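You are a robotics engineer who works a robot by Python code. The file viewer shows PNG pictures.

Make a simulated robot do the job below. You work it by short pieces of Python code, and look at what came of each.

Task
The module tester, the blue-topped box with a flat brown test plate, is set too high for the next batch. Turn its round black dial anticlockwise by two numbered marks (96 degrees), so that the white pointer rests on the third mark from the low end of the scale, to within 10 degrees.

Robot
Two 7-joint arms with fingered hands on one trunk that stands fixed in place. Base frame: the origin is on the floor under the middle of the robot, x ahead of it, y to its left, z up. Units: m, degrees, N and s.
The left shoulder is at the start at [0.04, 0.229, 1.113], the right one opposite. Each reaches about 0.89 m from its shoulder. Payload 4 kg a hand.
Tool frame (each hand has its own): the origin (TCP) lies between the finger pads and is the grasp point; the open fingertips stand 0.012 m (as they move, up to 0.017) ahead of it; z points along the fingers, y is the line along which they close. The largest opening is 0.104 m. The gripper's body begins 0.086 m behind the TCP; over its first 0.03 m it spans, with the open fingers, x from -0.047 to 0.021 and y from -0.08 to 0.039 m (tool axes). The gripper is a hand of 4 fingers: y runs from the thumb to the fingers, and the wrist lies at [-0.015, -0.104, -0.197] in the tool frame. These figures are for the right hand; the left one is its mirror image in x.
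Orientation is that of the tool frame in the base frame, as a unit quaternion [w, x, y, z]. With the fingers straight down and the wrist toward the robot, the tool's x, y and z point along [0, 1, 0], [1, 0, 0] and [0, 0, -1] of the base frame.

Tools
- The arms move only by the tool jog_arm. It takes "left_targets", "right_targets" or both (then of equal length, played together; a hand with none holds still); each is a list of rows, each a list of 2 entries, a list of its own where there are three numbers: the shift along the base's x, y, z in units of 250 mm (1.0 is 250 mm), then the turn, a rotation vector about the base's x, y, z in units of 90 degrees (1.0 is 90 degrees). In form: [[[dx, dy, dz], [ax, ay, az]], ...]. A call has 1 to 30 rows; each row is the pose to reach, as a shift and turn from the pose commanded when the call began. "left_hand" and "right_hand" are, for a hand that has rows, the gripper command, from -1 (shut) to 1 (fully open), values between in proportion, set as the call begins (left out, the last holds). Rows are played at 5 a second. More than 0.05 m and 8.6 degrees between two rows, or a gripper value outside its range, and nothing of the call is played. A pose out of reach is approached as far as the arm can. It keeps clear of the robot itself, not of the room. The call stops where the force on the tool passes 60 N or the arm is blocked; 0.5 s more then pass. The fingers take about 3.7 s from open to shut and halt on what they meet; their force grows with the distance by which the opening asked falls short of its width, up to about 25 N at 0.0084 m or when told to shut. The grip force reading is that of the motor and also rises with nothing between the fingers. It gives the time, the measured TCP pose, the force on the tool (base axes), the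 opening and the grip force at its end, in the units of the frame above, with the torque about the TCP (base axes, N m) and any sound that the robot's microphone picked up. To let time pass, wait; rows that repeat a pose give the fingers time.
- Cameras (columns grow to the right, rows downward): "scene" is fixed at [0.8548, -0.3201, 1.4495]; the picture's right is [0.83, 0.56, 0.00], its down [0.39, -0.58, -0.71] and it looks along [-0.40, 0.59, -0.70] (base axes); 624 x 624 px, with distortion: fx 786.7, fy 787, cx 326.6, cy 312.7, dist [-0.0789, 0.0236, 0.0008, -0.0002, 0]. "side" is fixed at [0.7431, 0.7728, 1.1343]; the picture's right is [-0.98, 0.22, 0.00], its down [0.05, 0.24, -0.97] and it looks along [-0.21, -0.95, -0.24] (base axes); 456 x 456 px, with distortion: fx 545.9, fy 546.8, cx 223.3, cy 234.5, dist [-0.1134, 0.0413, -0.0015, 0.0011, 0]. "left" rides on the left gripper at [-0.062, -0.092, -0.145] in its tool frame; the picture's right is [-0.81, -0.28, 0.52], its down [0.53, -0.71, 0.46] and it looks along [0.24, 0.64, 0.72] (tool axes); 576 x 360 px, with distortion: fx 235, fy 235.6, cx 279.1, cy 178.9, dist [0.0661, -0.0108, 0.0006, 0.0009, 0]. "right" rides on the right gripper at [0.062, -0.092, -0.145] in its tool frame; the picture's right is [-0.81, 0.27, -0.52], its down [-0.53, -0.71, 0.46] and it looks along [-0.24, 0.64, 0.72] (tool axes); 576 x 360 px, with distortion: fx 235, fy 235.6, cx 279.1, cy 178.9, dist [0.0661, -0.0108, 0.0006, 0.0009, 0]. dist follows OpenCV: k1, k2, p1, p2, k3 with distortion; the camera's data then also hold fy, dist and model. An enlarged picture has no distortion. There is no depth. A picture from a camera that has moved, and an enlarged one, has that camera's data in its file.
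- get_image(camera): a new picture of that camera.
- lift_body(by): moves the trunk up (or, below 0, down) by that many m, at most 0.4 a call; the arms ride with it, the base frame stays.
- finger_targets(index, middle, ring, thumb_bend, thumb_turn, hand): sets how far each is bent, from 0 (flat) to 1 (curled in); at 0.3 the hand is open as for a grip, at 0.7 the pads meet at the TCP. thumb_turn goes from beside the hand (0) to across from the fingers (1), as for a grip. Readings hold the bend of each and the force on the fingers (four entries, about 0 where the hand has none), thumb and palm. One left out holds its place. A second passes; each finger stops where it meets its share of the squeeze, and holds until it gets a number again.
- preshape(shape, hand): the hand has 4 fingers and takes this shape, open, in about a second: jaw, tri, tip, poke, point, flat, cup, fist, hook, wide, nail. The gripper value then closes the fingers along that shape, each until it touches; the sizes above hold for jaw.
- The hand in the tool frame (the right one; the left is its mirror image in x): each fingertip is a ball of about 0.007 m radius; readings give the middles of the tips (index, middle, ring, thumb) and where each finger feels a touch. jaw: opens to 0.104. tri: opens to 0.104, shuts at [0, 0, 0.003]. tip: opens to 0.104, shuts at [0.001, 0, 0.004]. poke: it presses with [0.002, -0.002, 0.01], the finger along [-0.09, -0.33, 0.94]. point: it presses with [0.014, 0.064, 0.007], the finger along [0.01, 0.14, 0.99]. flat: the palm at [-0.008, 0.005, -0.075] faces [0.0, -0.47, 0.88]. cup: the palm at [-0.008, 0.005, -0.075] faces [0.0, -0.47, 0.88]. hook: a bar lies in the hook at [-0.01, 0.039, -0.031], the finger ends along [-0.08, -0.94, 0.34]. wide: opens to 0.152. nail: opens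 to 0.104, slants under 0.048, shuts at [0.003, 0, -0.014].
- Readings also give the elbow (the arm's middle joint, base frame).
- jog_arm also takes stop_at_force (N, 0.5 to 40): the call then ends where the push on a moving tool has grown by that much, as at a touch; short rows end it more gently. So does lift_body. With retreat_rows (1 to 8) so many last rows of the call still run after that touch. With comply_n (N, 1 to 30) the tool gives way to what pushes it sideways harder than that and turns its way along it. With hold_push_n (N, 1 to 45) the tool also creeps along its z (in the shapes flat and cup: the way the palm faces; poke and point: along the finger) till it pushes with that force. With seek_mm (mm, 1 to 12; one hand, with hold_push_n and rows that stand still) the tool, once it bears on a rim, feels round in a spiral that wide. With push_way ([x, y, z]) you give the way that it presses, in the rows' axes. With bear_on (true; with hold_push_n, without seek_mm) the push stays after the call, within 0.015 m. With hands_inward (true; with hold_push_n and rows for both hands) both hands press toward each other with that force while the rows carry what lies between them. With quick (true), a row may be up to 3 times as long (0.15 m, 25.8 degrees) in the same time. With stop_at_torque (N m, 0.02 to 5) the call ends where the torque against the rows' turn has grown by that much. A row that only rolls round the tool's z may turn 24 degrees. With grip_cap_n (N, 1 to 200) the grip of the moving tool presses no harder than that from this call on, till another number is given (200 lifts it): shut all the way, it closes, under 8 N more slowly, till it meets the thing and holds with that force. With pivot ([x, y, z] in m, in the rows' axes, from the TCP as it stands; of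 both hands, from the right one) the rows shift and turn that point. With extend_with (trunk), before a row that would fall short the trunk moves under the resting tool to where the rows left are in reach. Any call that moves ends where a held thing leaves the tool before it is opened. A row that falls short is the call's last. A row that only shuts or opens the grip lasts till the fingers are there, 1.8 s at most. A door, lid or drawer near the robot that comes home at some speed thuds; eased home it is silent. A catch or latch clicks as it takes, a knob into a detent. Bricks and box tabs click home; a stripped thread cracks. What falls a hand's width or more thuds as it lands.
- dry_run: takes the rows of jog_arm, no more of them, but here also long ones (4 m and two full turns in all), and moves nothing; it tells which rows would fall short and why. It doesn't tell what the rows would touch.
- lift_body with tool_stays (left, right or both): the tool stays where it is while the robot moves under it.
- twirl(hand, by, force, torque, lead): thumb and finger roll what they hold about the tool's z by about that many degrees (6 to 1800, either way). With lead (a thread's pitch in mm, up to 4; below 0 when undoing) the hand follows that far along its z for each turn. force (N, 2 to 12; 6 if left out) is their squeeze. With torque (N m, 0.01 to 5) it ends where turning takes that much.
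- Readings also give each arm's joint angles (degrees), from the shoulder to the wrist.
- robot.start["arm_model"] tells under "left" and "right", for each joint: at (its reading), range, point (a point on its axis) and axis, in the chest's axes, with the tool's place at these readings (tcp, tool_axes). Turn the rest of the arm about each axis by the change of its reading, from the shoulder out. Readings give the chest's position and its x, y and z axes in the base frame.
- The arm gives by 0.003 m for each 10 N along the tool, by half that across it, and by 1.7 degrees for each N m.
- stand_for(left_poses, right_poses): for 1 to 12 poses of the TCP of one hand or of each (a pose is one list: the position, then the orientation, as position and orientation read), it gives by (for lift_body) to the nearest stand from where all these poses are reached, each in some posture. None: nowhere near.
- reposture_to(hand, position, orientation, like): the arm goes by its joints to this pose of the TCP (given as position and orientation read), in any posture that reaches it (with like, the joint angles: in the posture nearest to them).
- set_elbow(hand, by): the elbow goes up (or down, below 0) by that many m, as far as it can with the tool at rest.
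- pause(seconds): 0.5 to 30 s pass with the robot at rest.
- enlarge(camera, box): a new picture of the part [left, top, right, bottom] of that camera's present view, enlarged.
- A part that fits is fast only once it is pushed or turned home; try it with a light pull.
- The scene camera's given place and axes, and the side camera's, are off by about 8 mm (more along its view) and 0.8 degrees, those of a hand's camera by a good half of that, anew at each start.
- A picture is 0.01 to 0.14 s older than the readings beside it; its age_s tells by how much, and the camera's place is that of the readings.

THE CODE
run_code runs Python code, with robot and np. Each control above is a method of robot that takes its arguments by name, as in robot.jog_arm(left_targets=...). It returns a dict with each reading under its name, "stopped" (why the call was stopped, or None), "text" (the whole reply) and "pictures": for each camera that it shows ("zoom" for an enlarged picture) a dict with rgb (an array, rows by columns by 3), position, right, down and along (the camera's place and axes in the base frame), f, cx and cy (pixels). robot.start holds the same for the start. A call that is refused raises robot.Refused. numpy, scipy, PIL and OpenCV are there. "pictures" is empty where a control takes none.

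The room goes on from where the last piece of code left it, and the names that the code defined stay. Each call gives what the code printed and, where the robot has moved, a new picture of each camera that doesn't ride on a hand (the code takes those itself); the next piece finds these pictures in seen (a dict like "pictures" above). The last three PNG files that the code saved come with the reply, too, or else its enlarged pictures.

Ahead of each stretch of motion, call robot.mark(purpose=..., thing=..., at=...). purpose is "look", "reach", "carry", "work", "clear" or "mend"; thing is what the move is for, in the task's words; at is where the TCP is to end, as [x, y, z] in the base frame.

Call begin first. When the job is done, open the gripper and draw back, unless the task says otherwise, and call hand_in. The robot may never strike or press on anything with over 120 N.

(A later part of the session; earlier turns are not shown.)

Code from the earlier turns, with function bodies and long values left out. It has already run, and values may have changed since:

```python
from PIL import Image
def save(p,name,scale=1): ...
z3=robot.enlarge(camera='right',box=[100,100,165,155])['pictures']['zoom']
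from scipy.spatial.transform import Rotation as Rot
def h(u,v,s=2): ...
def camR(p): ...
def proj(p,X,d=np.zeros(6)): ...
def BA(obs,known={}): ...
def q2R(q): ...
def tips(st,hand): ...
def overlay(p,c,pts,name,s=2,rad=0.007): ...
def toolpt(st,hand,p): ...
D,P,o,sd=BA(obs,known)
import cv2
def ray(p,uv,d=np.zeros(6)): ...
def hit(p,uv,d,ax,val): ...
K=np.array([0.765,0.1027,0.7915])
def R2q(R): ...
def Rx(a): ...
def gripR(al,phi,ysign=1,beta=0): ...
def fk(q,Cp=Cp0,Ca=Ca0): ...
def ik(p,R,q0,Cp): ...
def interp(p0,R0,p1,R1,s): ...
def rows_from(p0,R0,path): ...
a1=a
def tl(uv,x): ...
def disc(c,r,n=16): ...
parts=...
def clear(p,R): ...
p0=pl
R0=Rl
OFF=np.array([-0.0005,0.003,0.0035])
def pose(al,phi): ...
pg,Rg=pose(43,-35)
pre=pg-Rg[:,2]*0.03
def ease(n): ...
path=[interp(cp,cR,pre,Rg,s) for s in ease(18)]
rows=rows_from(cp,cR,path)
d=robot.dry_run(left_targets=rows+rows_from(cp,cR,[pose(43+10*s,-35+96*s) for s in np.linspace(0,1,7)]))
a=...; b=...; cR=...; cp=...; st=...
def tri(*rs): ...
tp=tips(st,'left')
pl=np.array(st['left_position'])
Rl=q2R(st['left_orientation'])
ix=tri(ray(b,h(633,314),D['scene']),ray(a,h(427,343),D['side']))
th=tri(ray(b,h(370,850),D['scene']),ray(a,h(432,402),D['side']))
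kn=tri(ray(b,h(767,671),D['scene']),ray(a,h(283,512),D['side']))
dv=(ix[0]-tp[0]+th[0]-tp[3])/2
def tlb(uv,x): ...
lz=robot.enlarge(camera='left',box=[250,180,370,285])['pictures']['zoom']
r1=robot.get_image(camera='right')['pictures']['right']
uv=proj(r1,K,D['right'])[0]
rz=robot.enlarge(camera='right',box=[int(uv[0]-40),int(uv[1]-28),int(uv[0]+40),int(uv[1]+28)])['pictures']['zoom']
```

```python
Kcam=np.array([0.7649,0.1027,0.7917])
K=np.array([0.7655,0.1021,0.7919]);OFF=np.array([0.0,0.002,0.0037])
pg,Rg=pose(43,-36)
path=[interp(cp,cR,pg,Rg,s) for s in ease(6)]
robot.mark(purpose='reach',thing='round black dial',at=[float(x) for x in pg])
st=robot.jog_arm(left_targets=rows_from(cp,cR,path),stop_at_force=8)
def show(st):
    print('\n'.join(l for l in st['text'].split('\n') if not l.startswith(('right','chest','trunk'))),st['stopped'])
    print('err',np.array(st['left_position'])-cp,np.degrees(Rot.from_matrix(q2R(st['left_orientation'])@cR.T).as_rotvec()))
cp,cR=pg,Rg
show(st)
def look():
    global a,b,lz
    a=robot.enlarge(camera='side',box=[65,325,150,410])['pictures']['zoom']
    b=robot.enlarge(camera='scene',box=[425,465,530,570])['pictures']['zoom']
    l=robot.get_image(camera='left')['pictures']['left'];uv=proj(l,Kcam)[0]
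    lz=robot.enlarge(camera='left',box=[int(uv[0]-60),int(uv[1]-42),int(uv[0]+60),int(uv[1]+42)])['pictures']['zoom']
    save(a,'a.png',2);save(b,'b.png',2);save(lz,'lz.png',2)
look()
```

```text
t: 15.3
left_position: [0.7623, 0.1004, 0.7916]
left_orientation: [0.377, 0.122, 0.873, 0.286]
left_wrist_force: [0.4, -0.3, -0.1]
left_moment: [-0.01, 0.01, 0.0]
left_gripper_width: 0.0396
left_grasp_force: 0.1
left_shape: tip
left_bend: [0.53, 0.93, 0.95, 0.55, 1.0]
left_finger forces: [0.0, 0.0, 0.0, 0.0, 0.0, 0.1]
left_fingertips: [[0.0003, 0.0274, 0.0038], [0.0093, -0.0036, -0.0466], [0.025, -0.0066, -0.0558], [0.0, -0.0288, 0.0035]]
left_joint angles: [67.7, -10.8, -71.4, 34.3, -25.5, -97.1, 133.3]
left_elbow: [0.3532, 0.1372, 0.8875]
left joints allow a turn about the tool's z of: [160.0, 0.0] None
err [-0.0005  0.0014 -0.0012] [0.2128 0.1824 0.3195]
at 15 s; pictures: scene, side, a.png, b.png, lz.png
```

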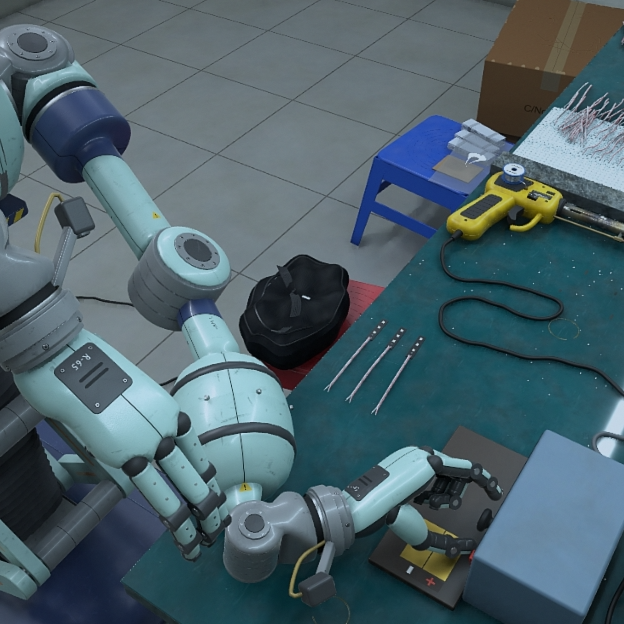

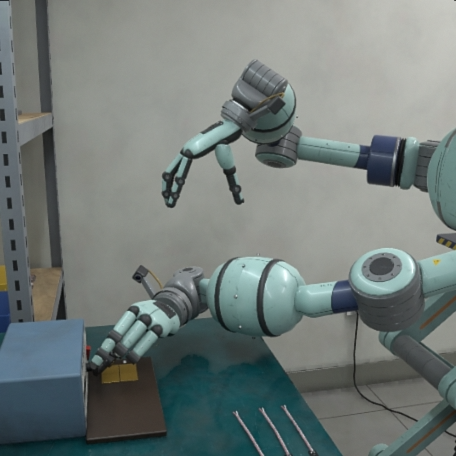

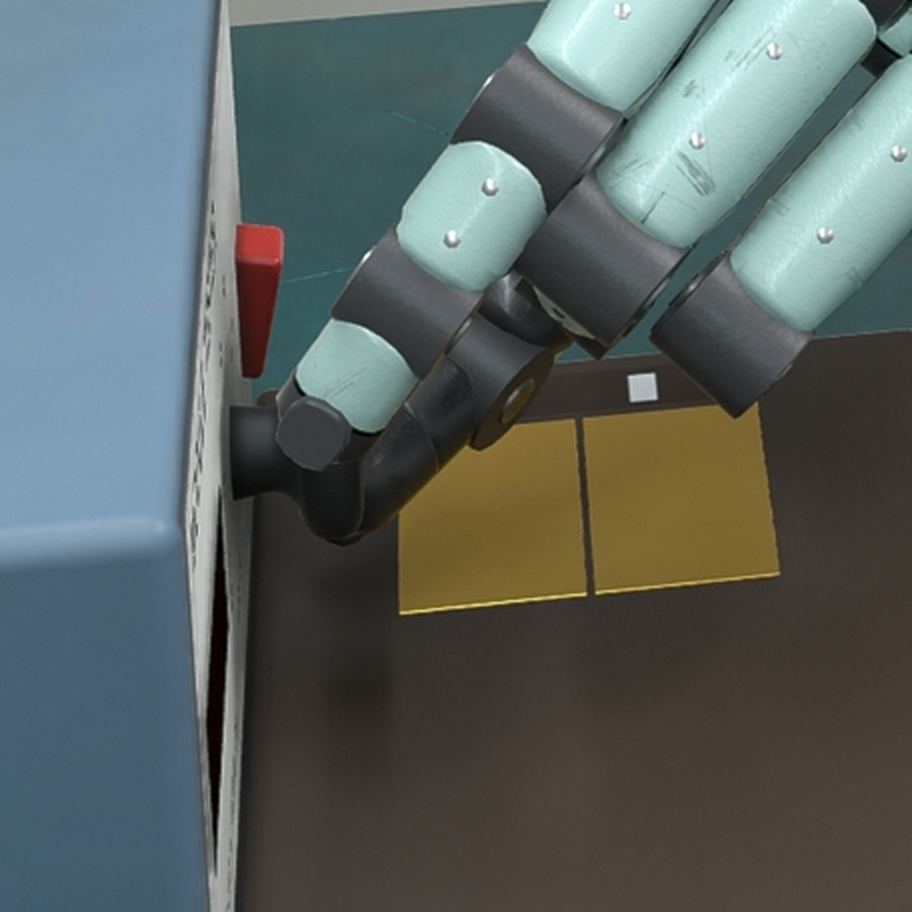

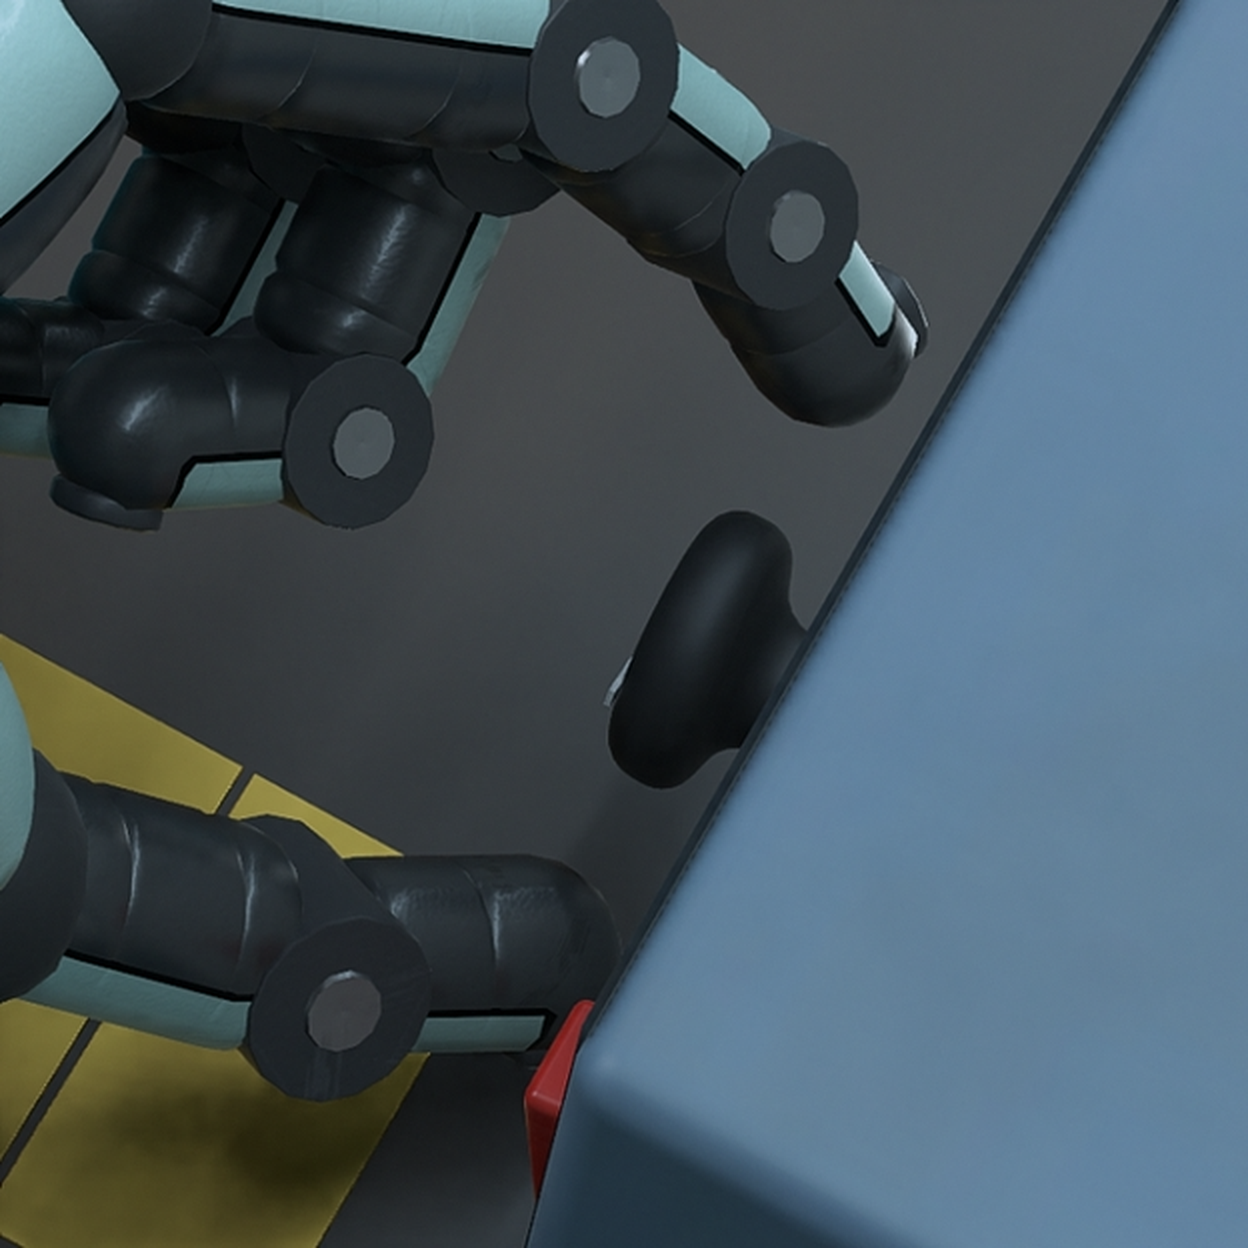

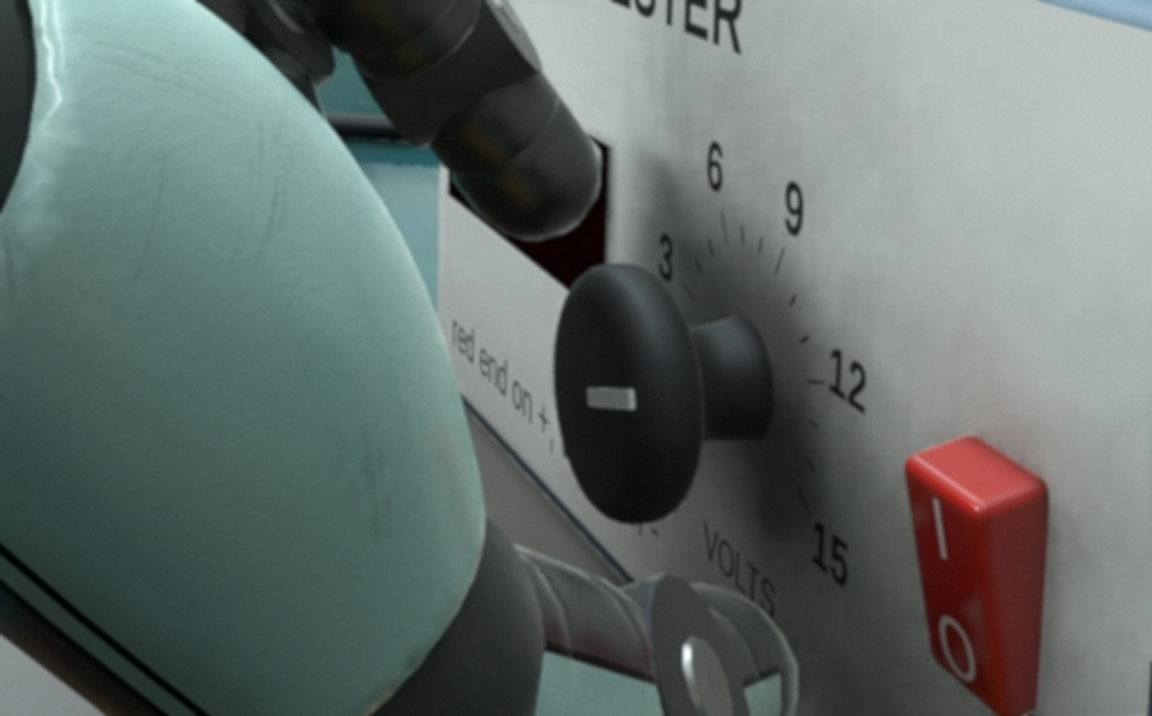

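```python
tp=tips(st,'left')
ix=tri(ray(b,h(830,343),D['scene']),ray(a,h(331,416),D['side']));th=tri(ray(b,h(537,946),D['scene']),ray(a,h(353,483),D['side']))
print(ix,th,ix[0]-tp[0],th[0]-tp[3])
print('mid-knob',(ix[0]+th[0])/2-Kcam,Rg.T@((ix[0]+th[0])/2-Kcam),(tp[0]+tp[3])/2+dv-Kcam)
```

```text
(array([0.7639, 0.1252, 0.807 ]), [0.0002, 0.0002]) (array([0.7631, 0.0808, 0.7745]), [0.0001, 0.0001]) [-0.0009  0.001   0.0015] [-0.0018  0.0022  0.0019]
mid-knob [-0.0014  0.0003 -0.0009] [ 0.0016 -0.0003 -0.0004] [-0.0014 -0.0006 -0.0011]
at 15 s; pictures: none, as the robot has not moved
```

```python
corr=np.array([0.0016,-0.0008,0.0003])
p1=cp+corr
robot.mark(purpose='reach',thing='round black dial',at=[float(x) for x in p1])
st=robot.jog_arm(left_targets=rows_from(cp,cR,[(p1,cR)]*6),left_hand=-1,grip_cap_n=12)
cp=p1
show(st);look()
```

```text
t: 17.0
left_position: [0.7632, 0.0996, 0.7938]
left_orientation: [0.377, 0.122, 0.872, 0.286]
left_wrist_force: [-1.5, 1.2, 1.5]
left_mean force: [-0.1, 0.71, 0.91]
left_moment: [0.03, 0.0, -0.02]
left_gripper_width: 0.0163
left_grasp_force: 11.6
left_shape: tip
left_bend: [0.62, 0.96, 0.98, 0.63, 1.0]
left_finger forces: [12.3, 0.1, 0.0, 0.0, 9.3, 0.0]
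left_fingertips: [[-0.0003, 0.0157, 0.0048], [0.0087, -0.0031, -0.0524], [0.0247, -0.0065, -0.0602], [0.0003, -0.017, 0.0031]]
left_touch: [[-0.0001, 0.0123, 0.0056], -, -, [-0.0006, -0.012, 0.0043]]
left_joint angles: [68.0, -11.3, -71.4, 33.2, -25.5, -96.6, 133.4]
left_elbow: [0.352, 0.1318, 0.8907]
left joints allow a turn about the tool's z of: [150.0, 0.0] None
err [-0.0012  0.0014  0.0007] [0.2455 0.1391 0.3057]
at 17 s; pictures: scene, side, a.png, b.png, lz.png
```

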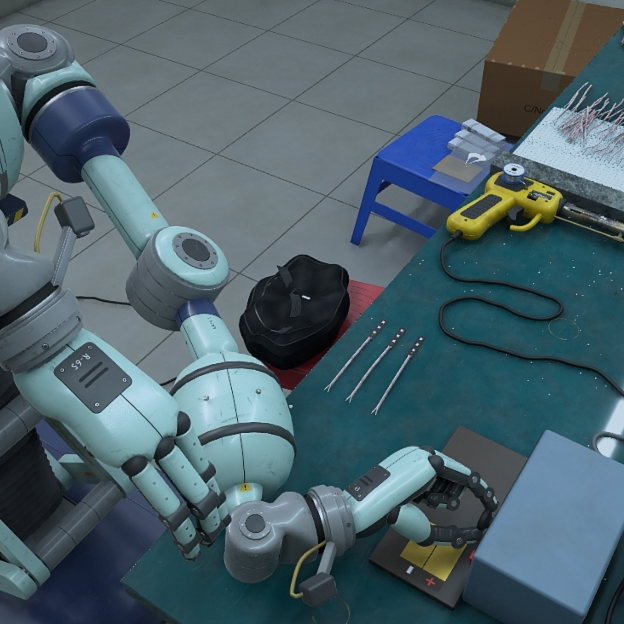

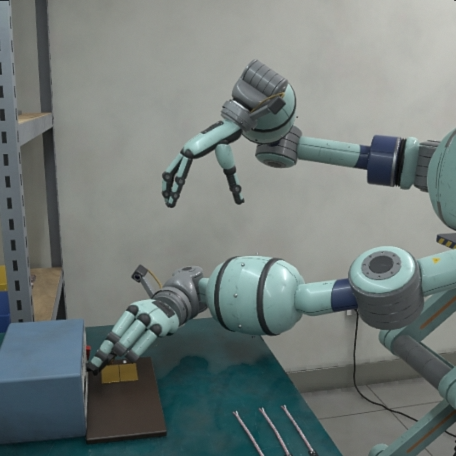

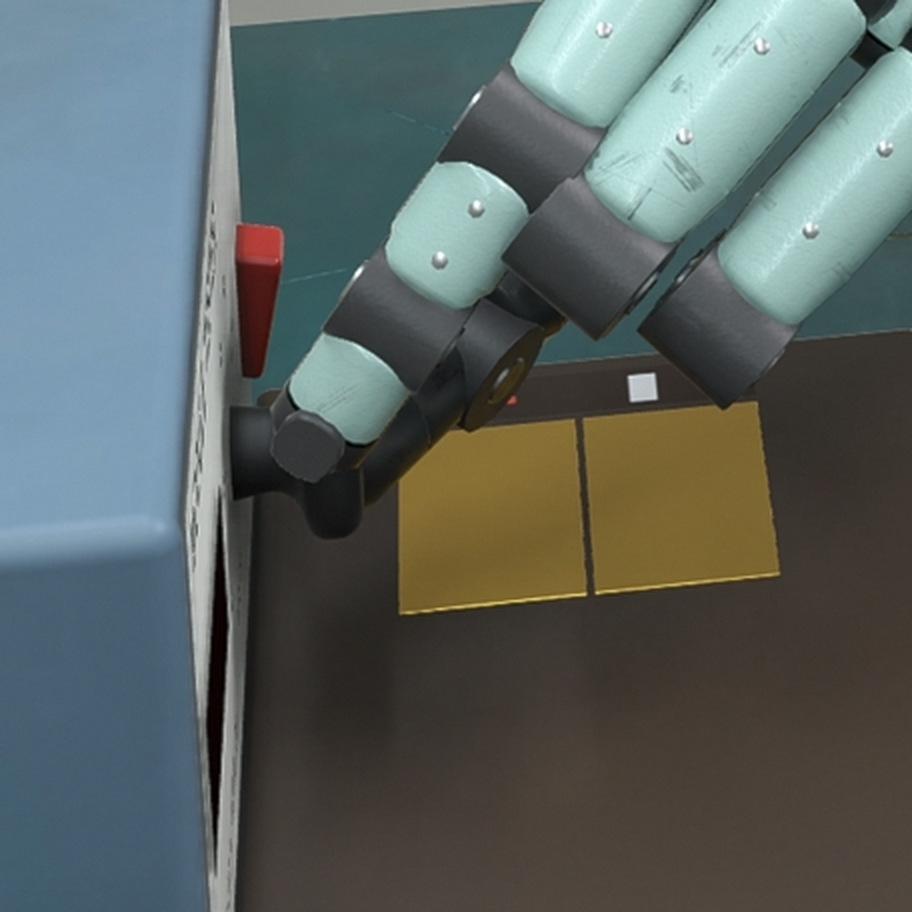

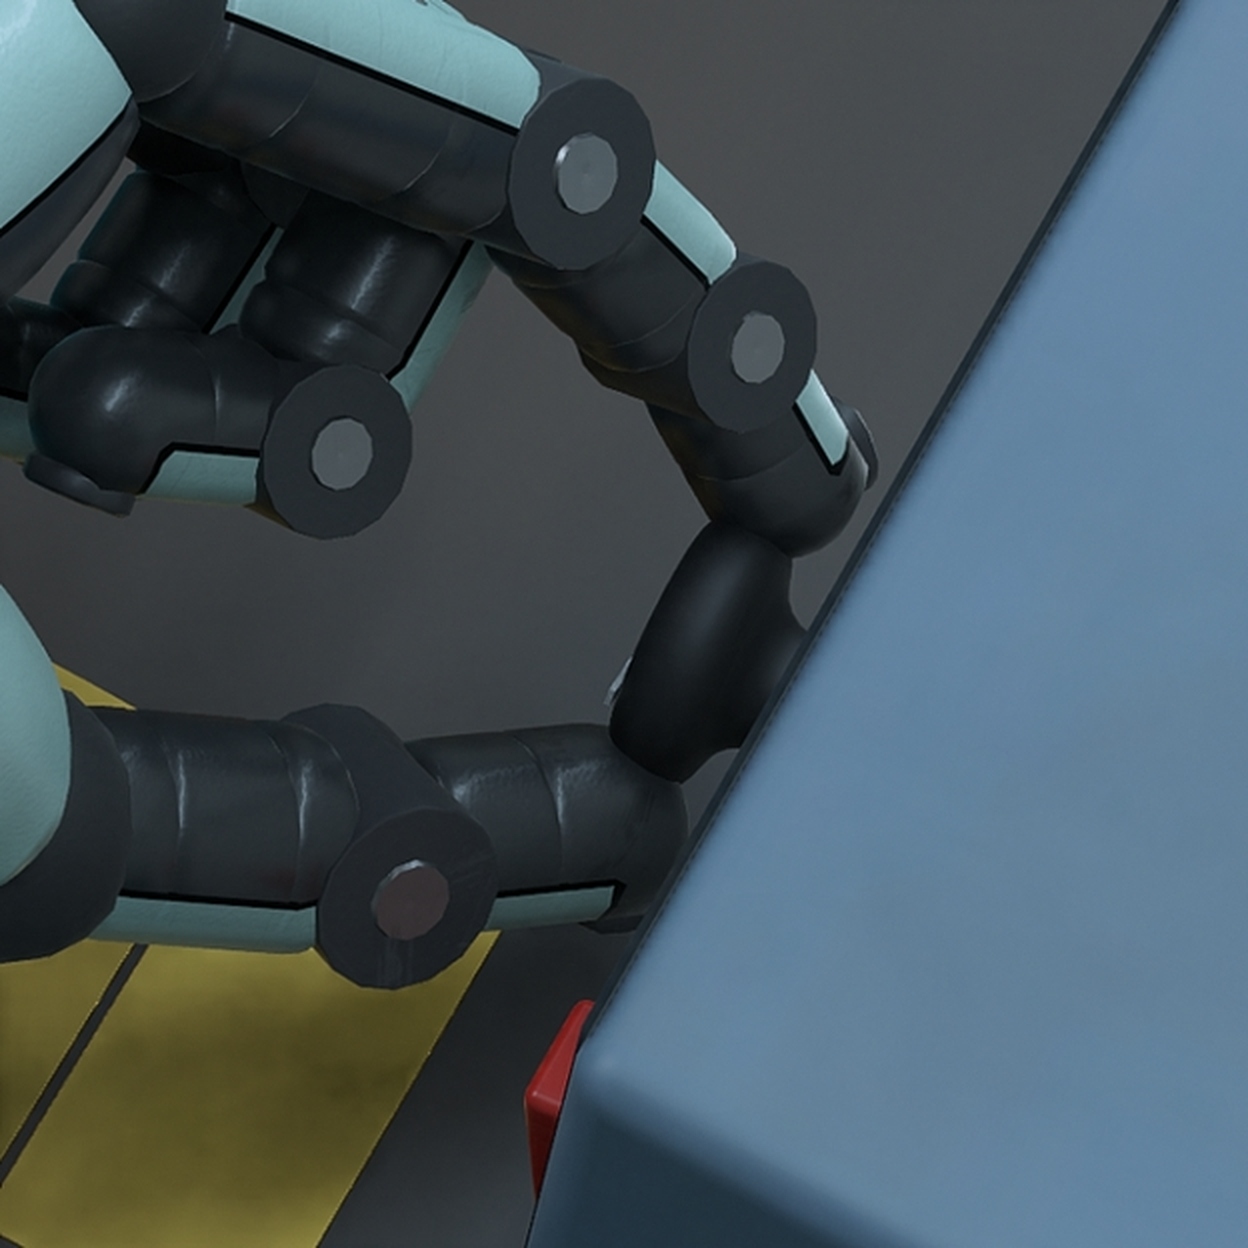

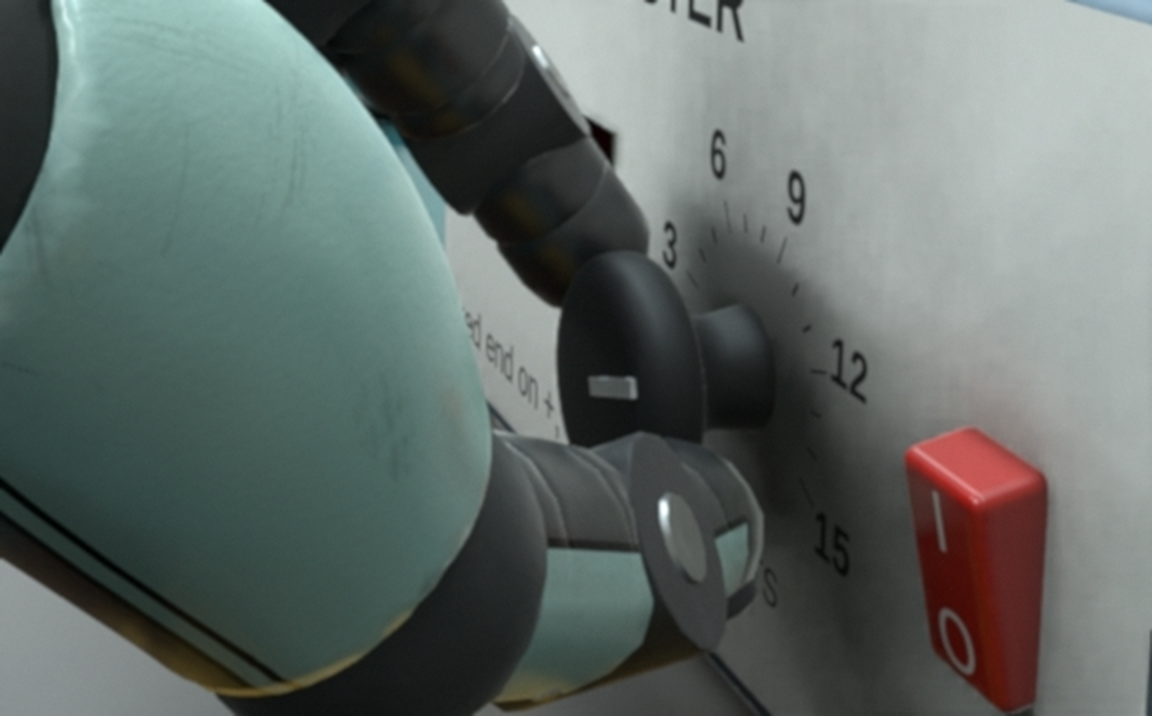

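```python
OFF=np.array([0,0,0.0045]);Ka=cp+cR@OFF;Kb=np.array([0.7667,0.1012,0.7917]);print(Ka)
def tpose(s):
    R=gripR(43+11*s,-36+96*s);return Ka+(Kb-Ka)*min(1,s*1.5)-R@OFF,R
path=[tpose(s) for s in ease(22)]
rows=rows_from(cp,cR,path)
d=robot.dry_run(left_targets=rows);print(d['text'])
if 'every row' in d['text']:
    robot.mark(purpose='work',thing='round black dial',at=[float(x) for x in path[-1][0]])
    st=robot.jog_arm(left_targets=rows,stop_at_force=14)
    if st['stopped'] is None: cp,cR=path[-1]
    show(st);look()
```

```text
[0.7677 0.1    0.7906]
every row is in reach
left fingertips at the last pose, as now bent (base frame): [[0.766, 0.109, 0.778], [0.726, 0.136, 0.815], [0.707, 0.131, 0.817], [0.765, 0.094, 0.807]]
t: 21.8
left_position: [0.7626, 0.1063, 0.7924]
left_orientation: [0.269, -0.156, 0.824, -0.474]
left_wrist_force: [-2.3, 2.3, 0.5]
left_moment: [0.04, 0.04, 0.02]
left_gripper_width: 0.0155
left_grasp_force: 12.1
left_shape: tip
left_bend: [0.62, 1.0, 1.0, 0.63, 1.0]
left_finger forces: [12.5, 0.1, 0.1, 0.0, 8.3, 0.1]
left_fingertips: [[-0.0003, 0.0145, 0.0033], [0.0072, -0.0016, -0.0594], [0.0249, -0.0034, -0.0655], [0.0004, -0.0158, 0.0022]]
left_touch: [[-0.0021, 0.0116, 0.0057], -, -, [-0.0023, -0.0114, 0.0051]]
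left_joint angles: [61.4, 15.8, -37.3, 67.2, 43.6, -80.1, 146.0]
left_elbow: [0.3462, 0.3035, 0.8639]
left joints allow a turn about the tool's z of: [180.0, -50.0] None
err [-0.0015  0.0019 -0.0011] [ 0.1426 -0.0112  0.2566]
at 22 s; pictures: scene, side, a.png, b.png, lz.png
```

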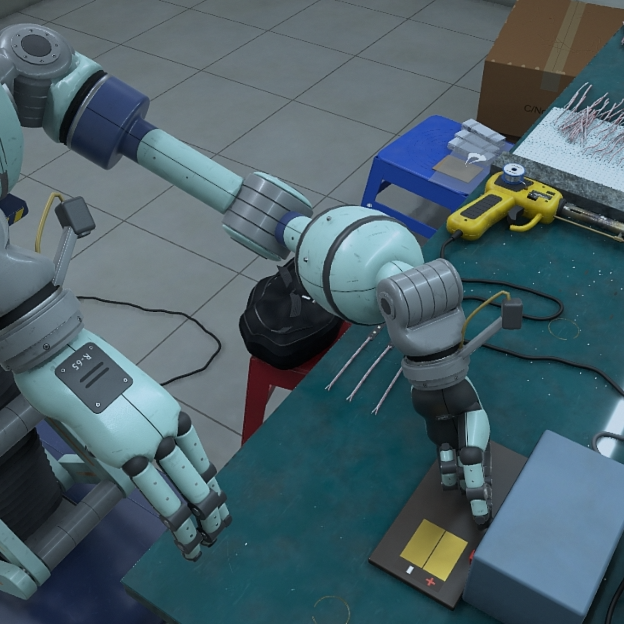

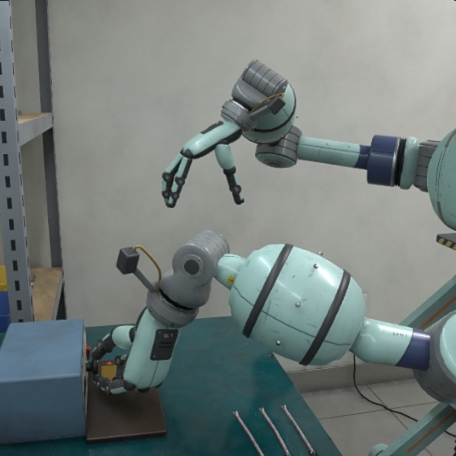

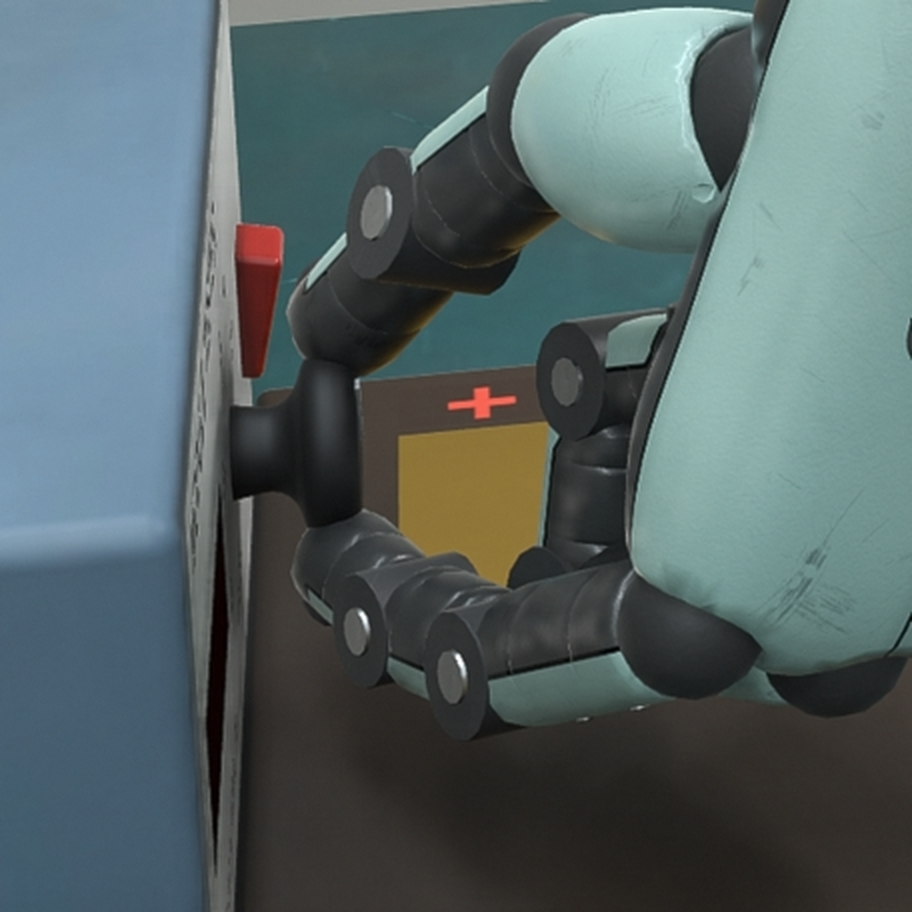

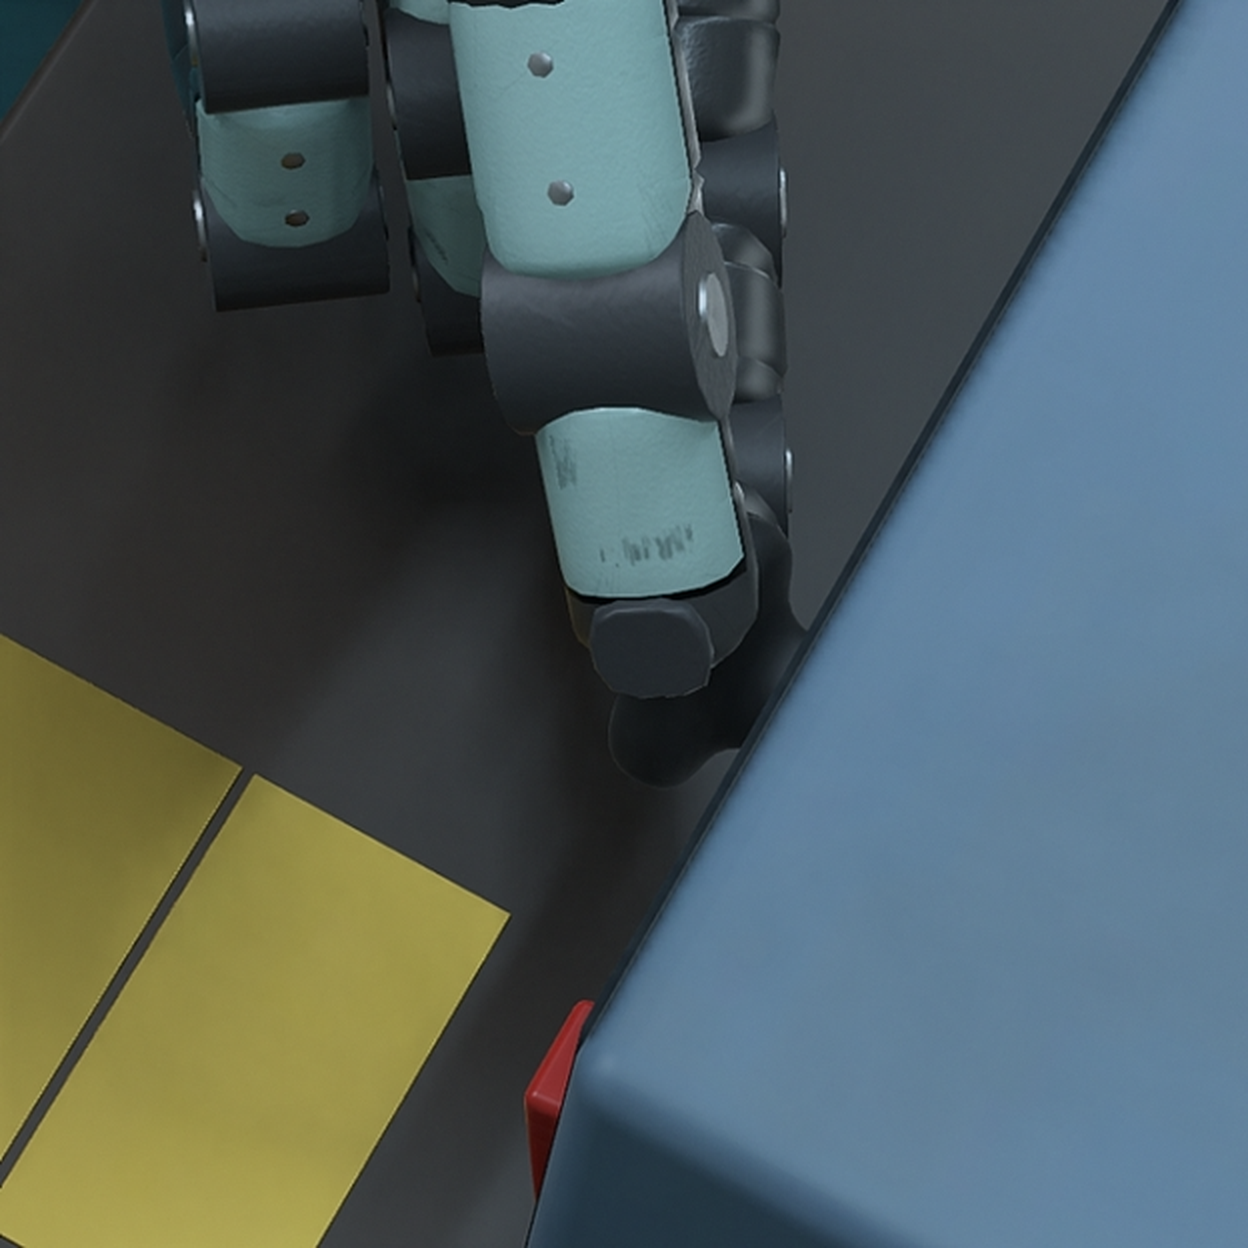

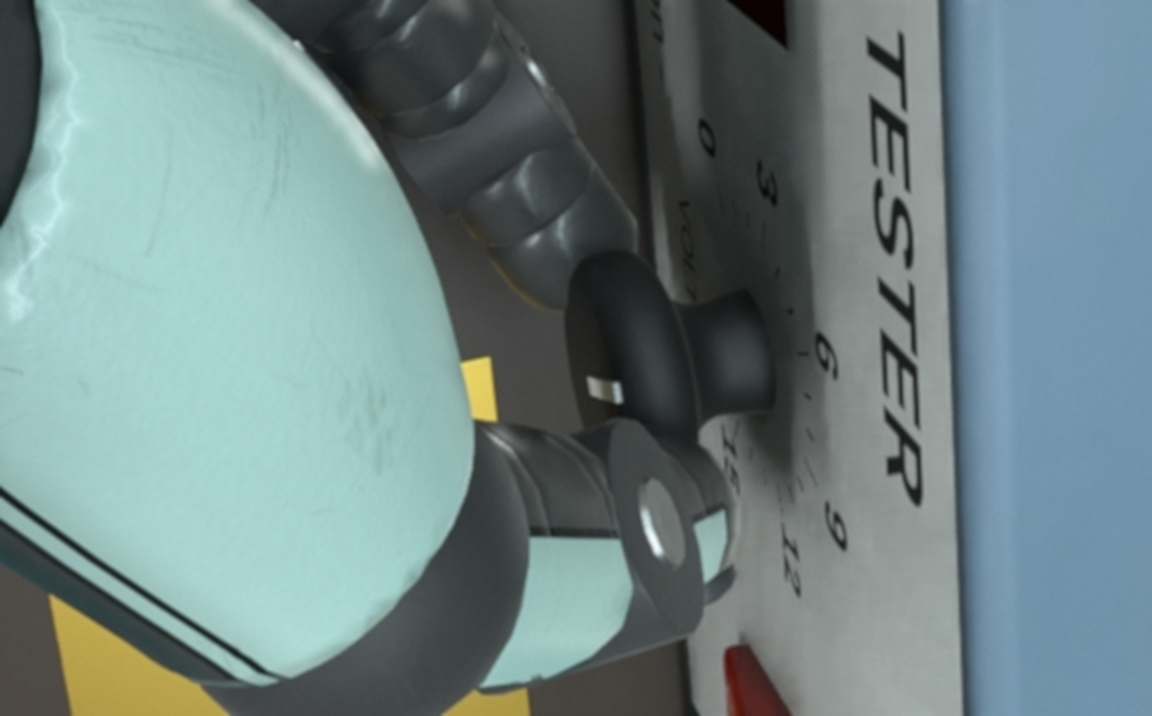

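```python
r1=robot.get_image(camera='right')['pictures']['right'];uv=proj(r1,Kcam,D['right'])[0]
rz=robot.enlarge(camera='right',box=[int(uv[0]-40),int(uv[1]-28),int(uv[0]+40),int(uv[1]+28)])['pictures']['zoom'];save(rz,'rz.png',2)
def rect(p,d,x,n=600,half=0.03):
    g=np.linspace(half,-half,n);Y,Z=np.meshgrid(g,g)
    X=np.c_[np.full(n*n,x),Kcam[1]+Y.ravel(),Kcam[2]+Z.ravel()]
    uv=proj(p,X,d).astype(np.float32)
    return cv2.remap(p['rgb'],uv[:,0].reshape(n,n),uv[:,1].reshape(n,n),cv2.INTER_CUBIC)
im=np.vstack([np.hstack([rect(z3,D['right'],0.7614),rect(z3,D['right'],0.7778)]),np.hstack([rect(rz,D['right'],0.7614),rect(rz,D['right'],0.7778)])])
Image.fromarray(im).save('rect.png')
```

```text
at 22 s; pictures: rz.png, rect.png
```

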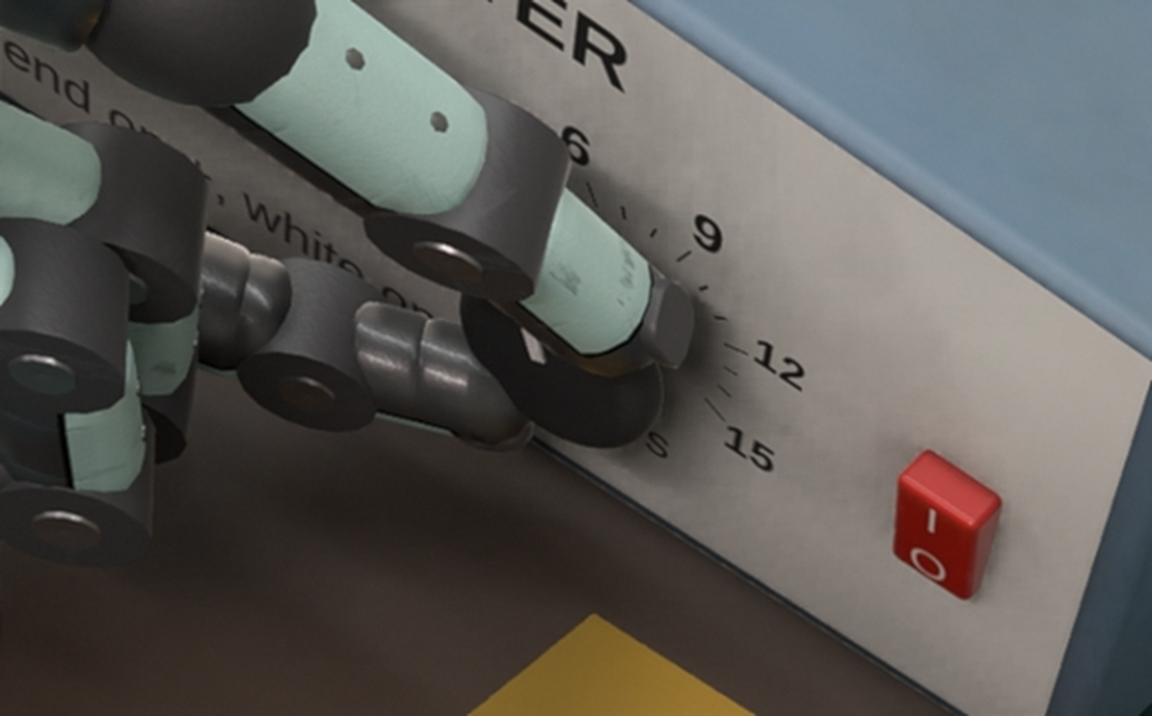

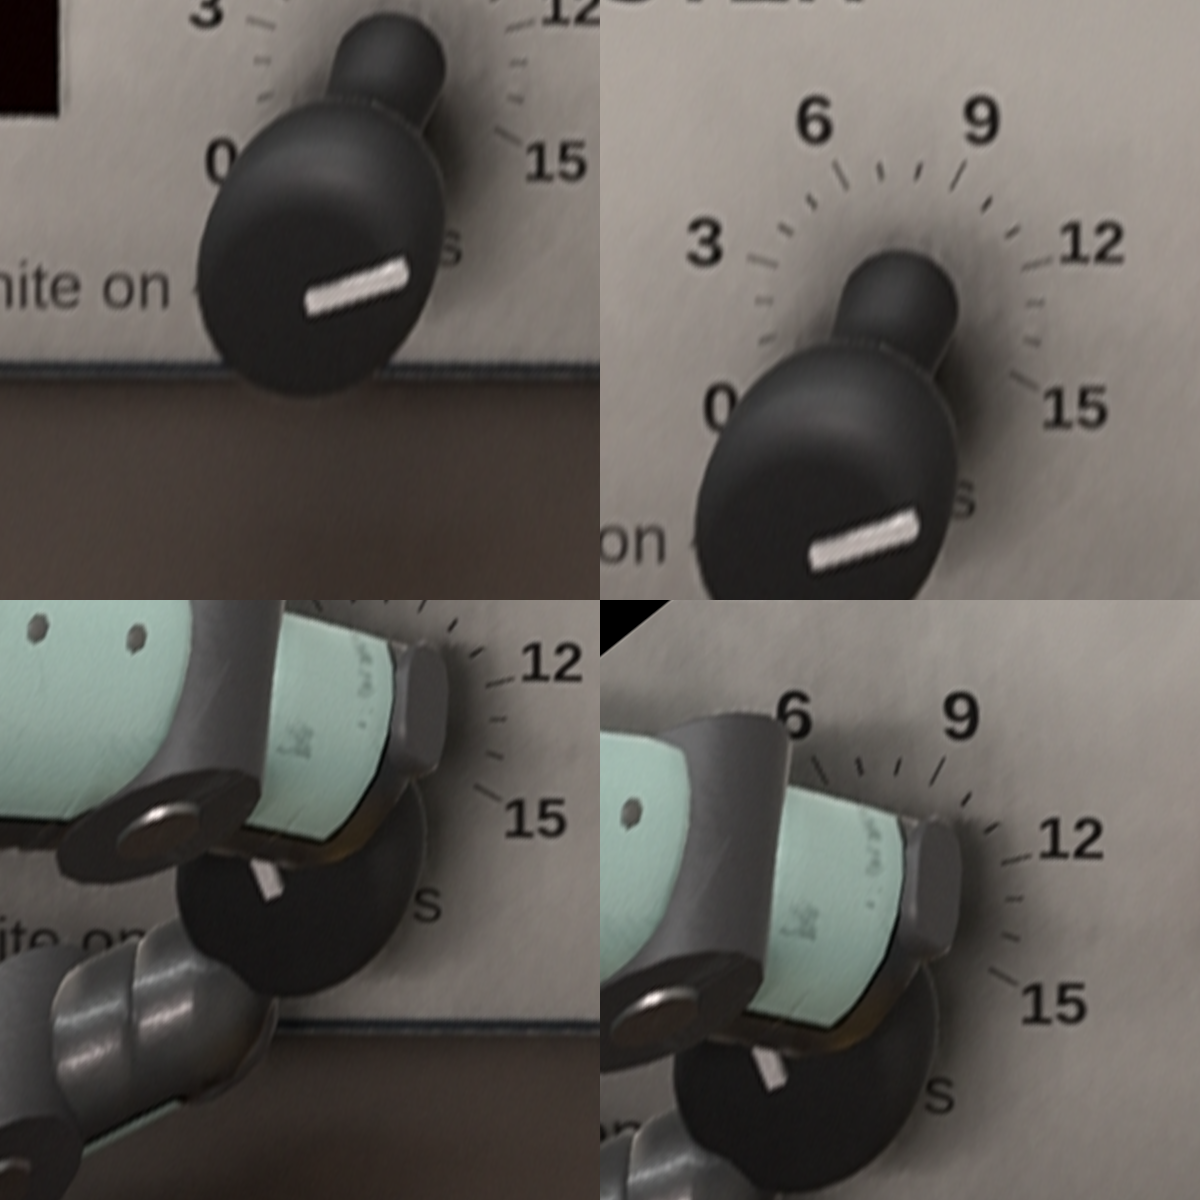

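```python
def ang(p,d,u0,u1,x):
    A=hit(p,h(*u0),d,0,x);B=hit(p,h(*u1),d,0,x);v=B-A;return np.degrees(np.arctan2(-v[1],v[2]))
an=ang(lz,np.zeros(6),(587,387),(621,392),0.7614);print('pointer',an,ang(rz,D['right'],(540,361),(528,333),0.7614))
if abs(an+24)<7:
    end=cp+np.array([-0.11,0.08,0.09])
    robot.mark(purpose='clear',thing='round black dial',at=[float(x) for x in end])
    p1=cp+np.array([-0.0008,0.0005,0.0005])
    st=robot.jog_arm(left_targets=rows_from(cp,cR,[(p1,cR)]*3),left_hand=-0.44);cp=p1;show(st)
    if st['stopped'] is None and max(st['left_finger forces'])<1.5:
        c1=cp+np.array([-0.85,0.45,0.28])*0.08
        path=[((1-s)**2*cp+2*s*(1-s)*c1+s*s*end,cR) for s in ease(12)]
        st=robot.jog_arm(left_targets=rows_from(cp,cR,path));cp=end;show(st)
        rz=robot.enlarge(camera='right',box=[int(uv[0]-40),int(uv[1]-28),int(uv[0]+40),int(uv[1]+28)])['pictures']['zoom'];save(rz,'rz.png',2)
        im=np.hstack([rect(rz,D['right'],0.7614),rect(rz,D['right'],0.7778)]);Image.fromarray(im).save('rect.png')
        g=im[:,:600].mean(2);n,lab,stats,cen=cv2.connectedComponentsWithStats((g>130).astype(np.uint8))
        for i in range(1,n):
            if 800<stats[i,4]<6000 and np.linalg.norm(cen[i]-[260,250])<60:
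                yy,xx=np.nonzero(lab==i);w,V=np.linalg.eigh(np.cov(xx,-yy));v=V[:,1]*np.sign(V[1,1]);print('pointer angle',np.degrees(np.arctan2(v[0],v[1])))
```

```text
pointer -25.826149681748365 -29.294886850967817
t: 22.8
left_position: [0.7621, 0.1048, 0.7939]
left_orientation: [0.265, -0.152, 0.825, -0.475]
left_wrist_force: [0.0, 0.1, 0.1]
left_mean force: [-0.21, 0.67, -1.4]
left_moment: [0.04, 0.01, 0.01]
left_gripper_width: 0.0289
left_grasp_force: 0.1
left_shape: tip
left_bend: [0.59, 1.0, 1.0, 0.59, 1.0]
left_finger forces: [0.1, 0.1, 0.0, 0.0, 0.1, 0.0]
left_fingertips: [[0.0004, 0.0208, 0.004], [0.0078, -0.0034, -0.0571], [0.0246, -0.0058, -0.0644], [-0.0004, -0.021, 0.0018]]
left_joint angles: [61.6, 15.8, -37.2, 67.0, 44.0, -80.2, 145.4]
left_elbow: [0.3464, 0.3059, 0.8649]
left joints allow a turn about the tool's z of: [180.0, -50.0] None
err [-0.0012 -0.0001 -0.0001] [ 0.1546  0.1614 -0.3873]
t: 25.6
left_position: [0.6542, 0.1859, 0.8835]
left_orientation: [0.267, -0.153, 0.825, -0.474]
left_wrist_force: [-0.3, 0.7, -0.1]
left_moment: [-0.02, 0.04, 0.0]
left_gripper_width: 0.0291
left_grasp_force: 0.0
left_shape: tip
left_bend: [0.58, 0.93, 0.95, 0.6, 1.0]
left_finger forces: [0.0, 0.0, 0.1, 0.0, 0.1, 0.0]
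left_fingertips: [[-0.0005, 0.0215, 0.004], [0.0093, -0.0037, -0.0469], [0.0254, -0.0077, -0.0554], [0.0004, -0.0235, 0.0034]]
left_joint angles: [56.5, 32.2, -28.3, 98.9, 54.3, -98.9, 154.3]
left_elbow: [0.3034, 0.3983, 0.8633]
left joints allow a turn about the tool's z of: [360.0, -40.0] None
err [ 0.0001  0.0015 -0.    ] [ 0.2537  0.0448 -0.1532]
pointer angle -23.350396089918764
at 26 s; pictures: scene, side, rz.png, rect.png
```

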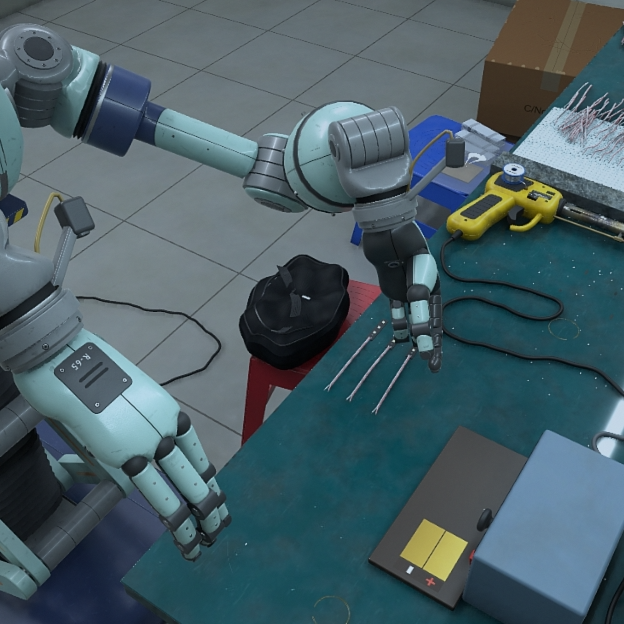

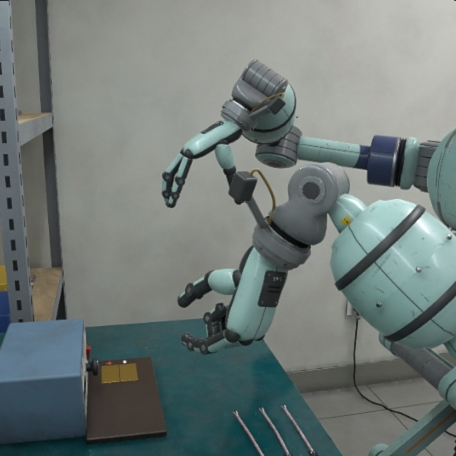

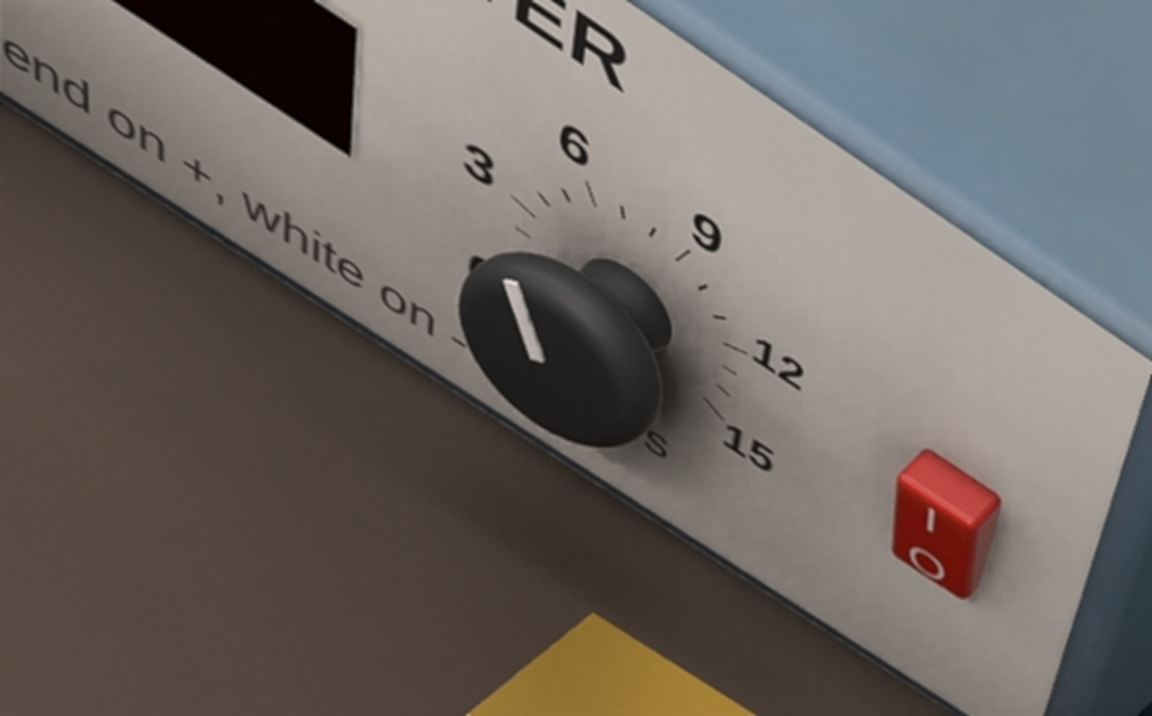

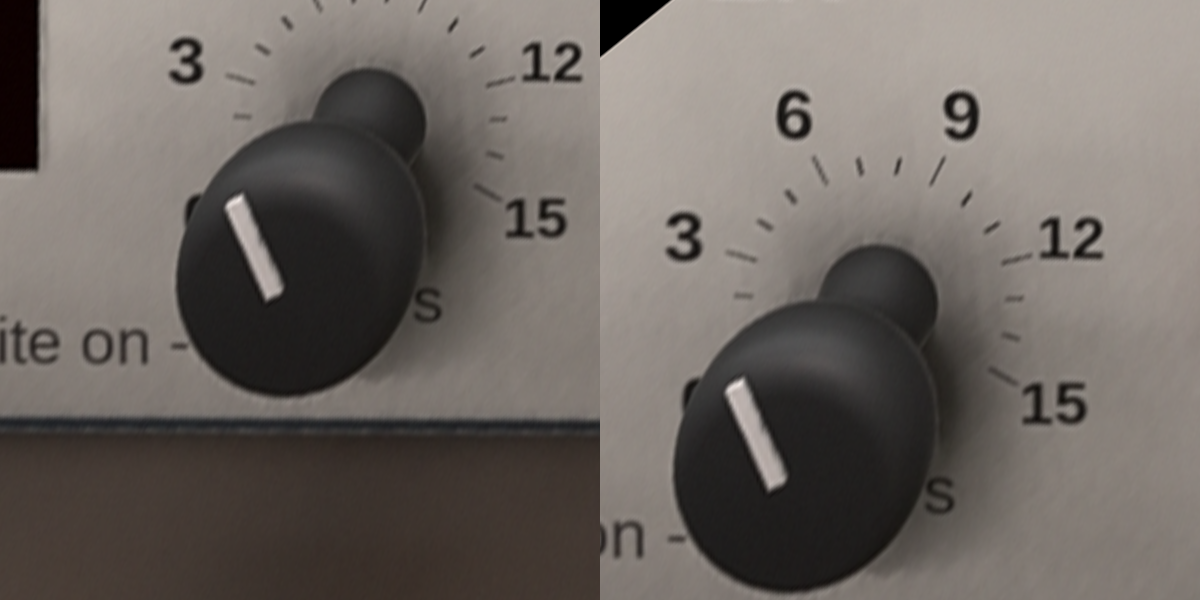

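Request:
hand_in()

```text
Handed in.
```

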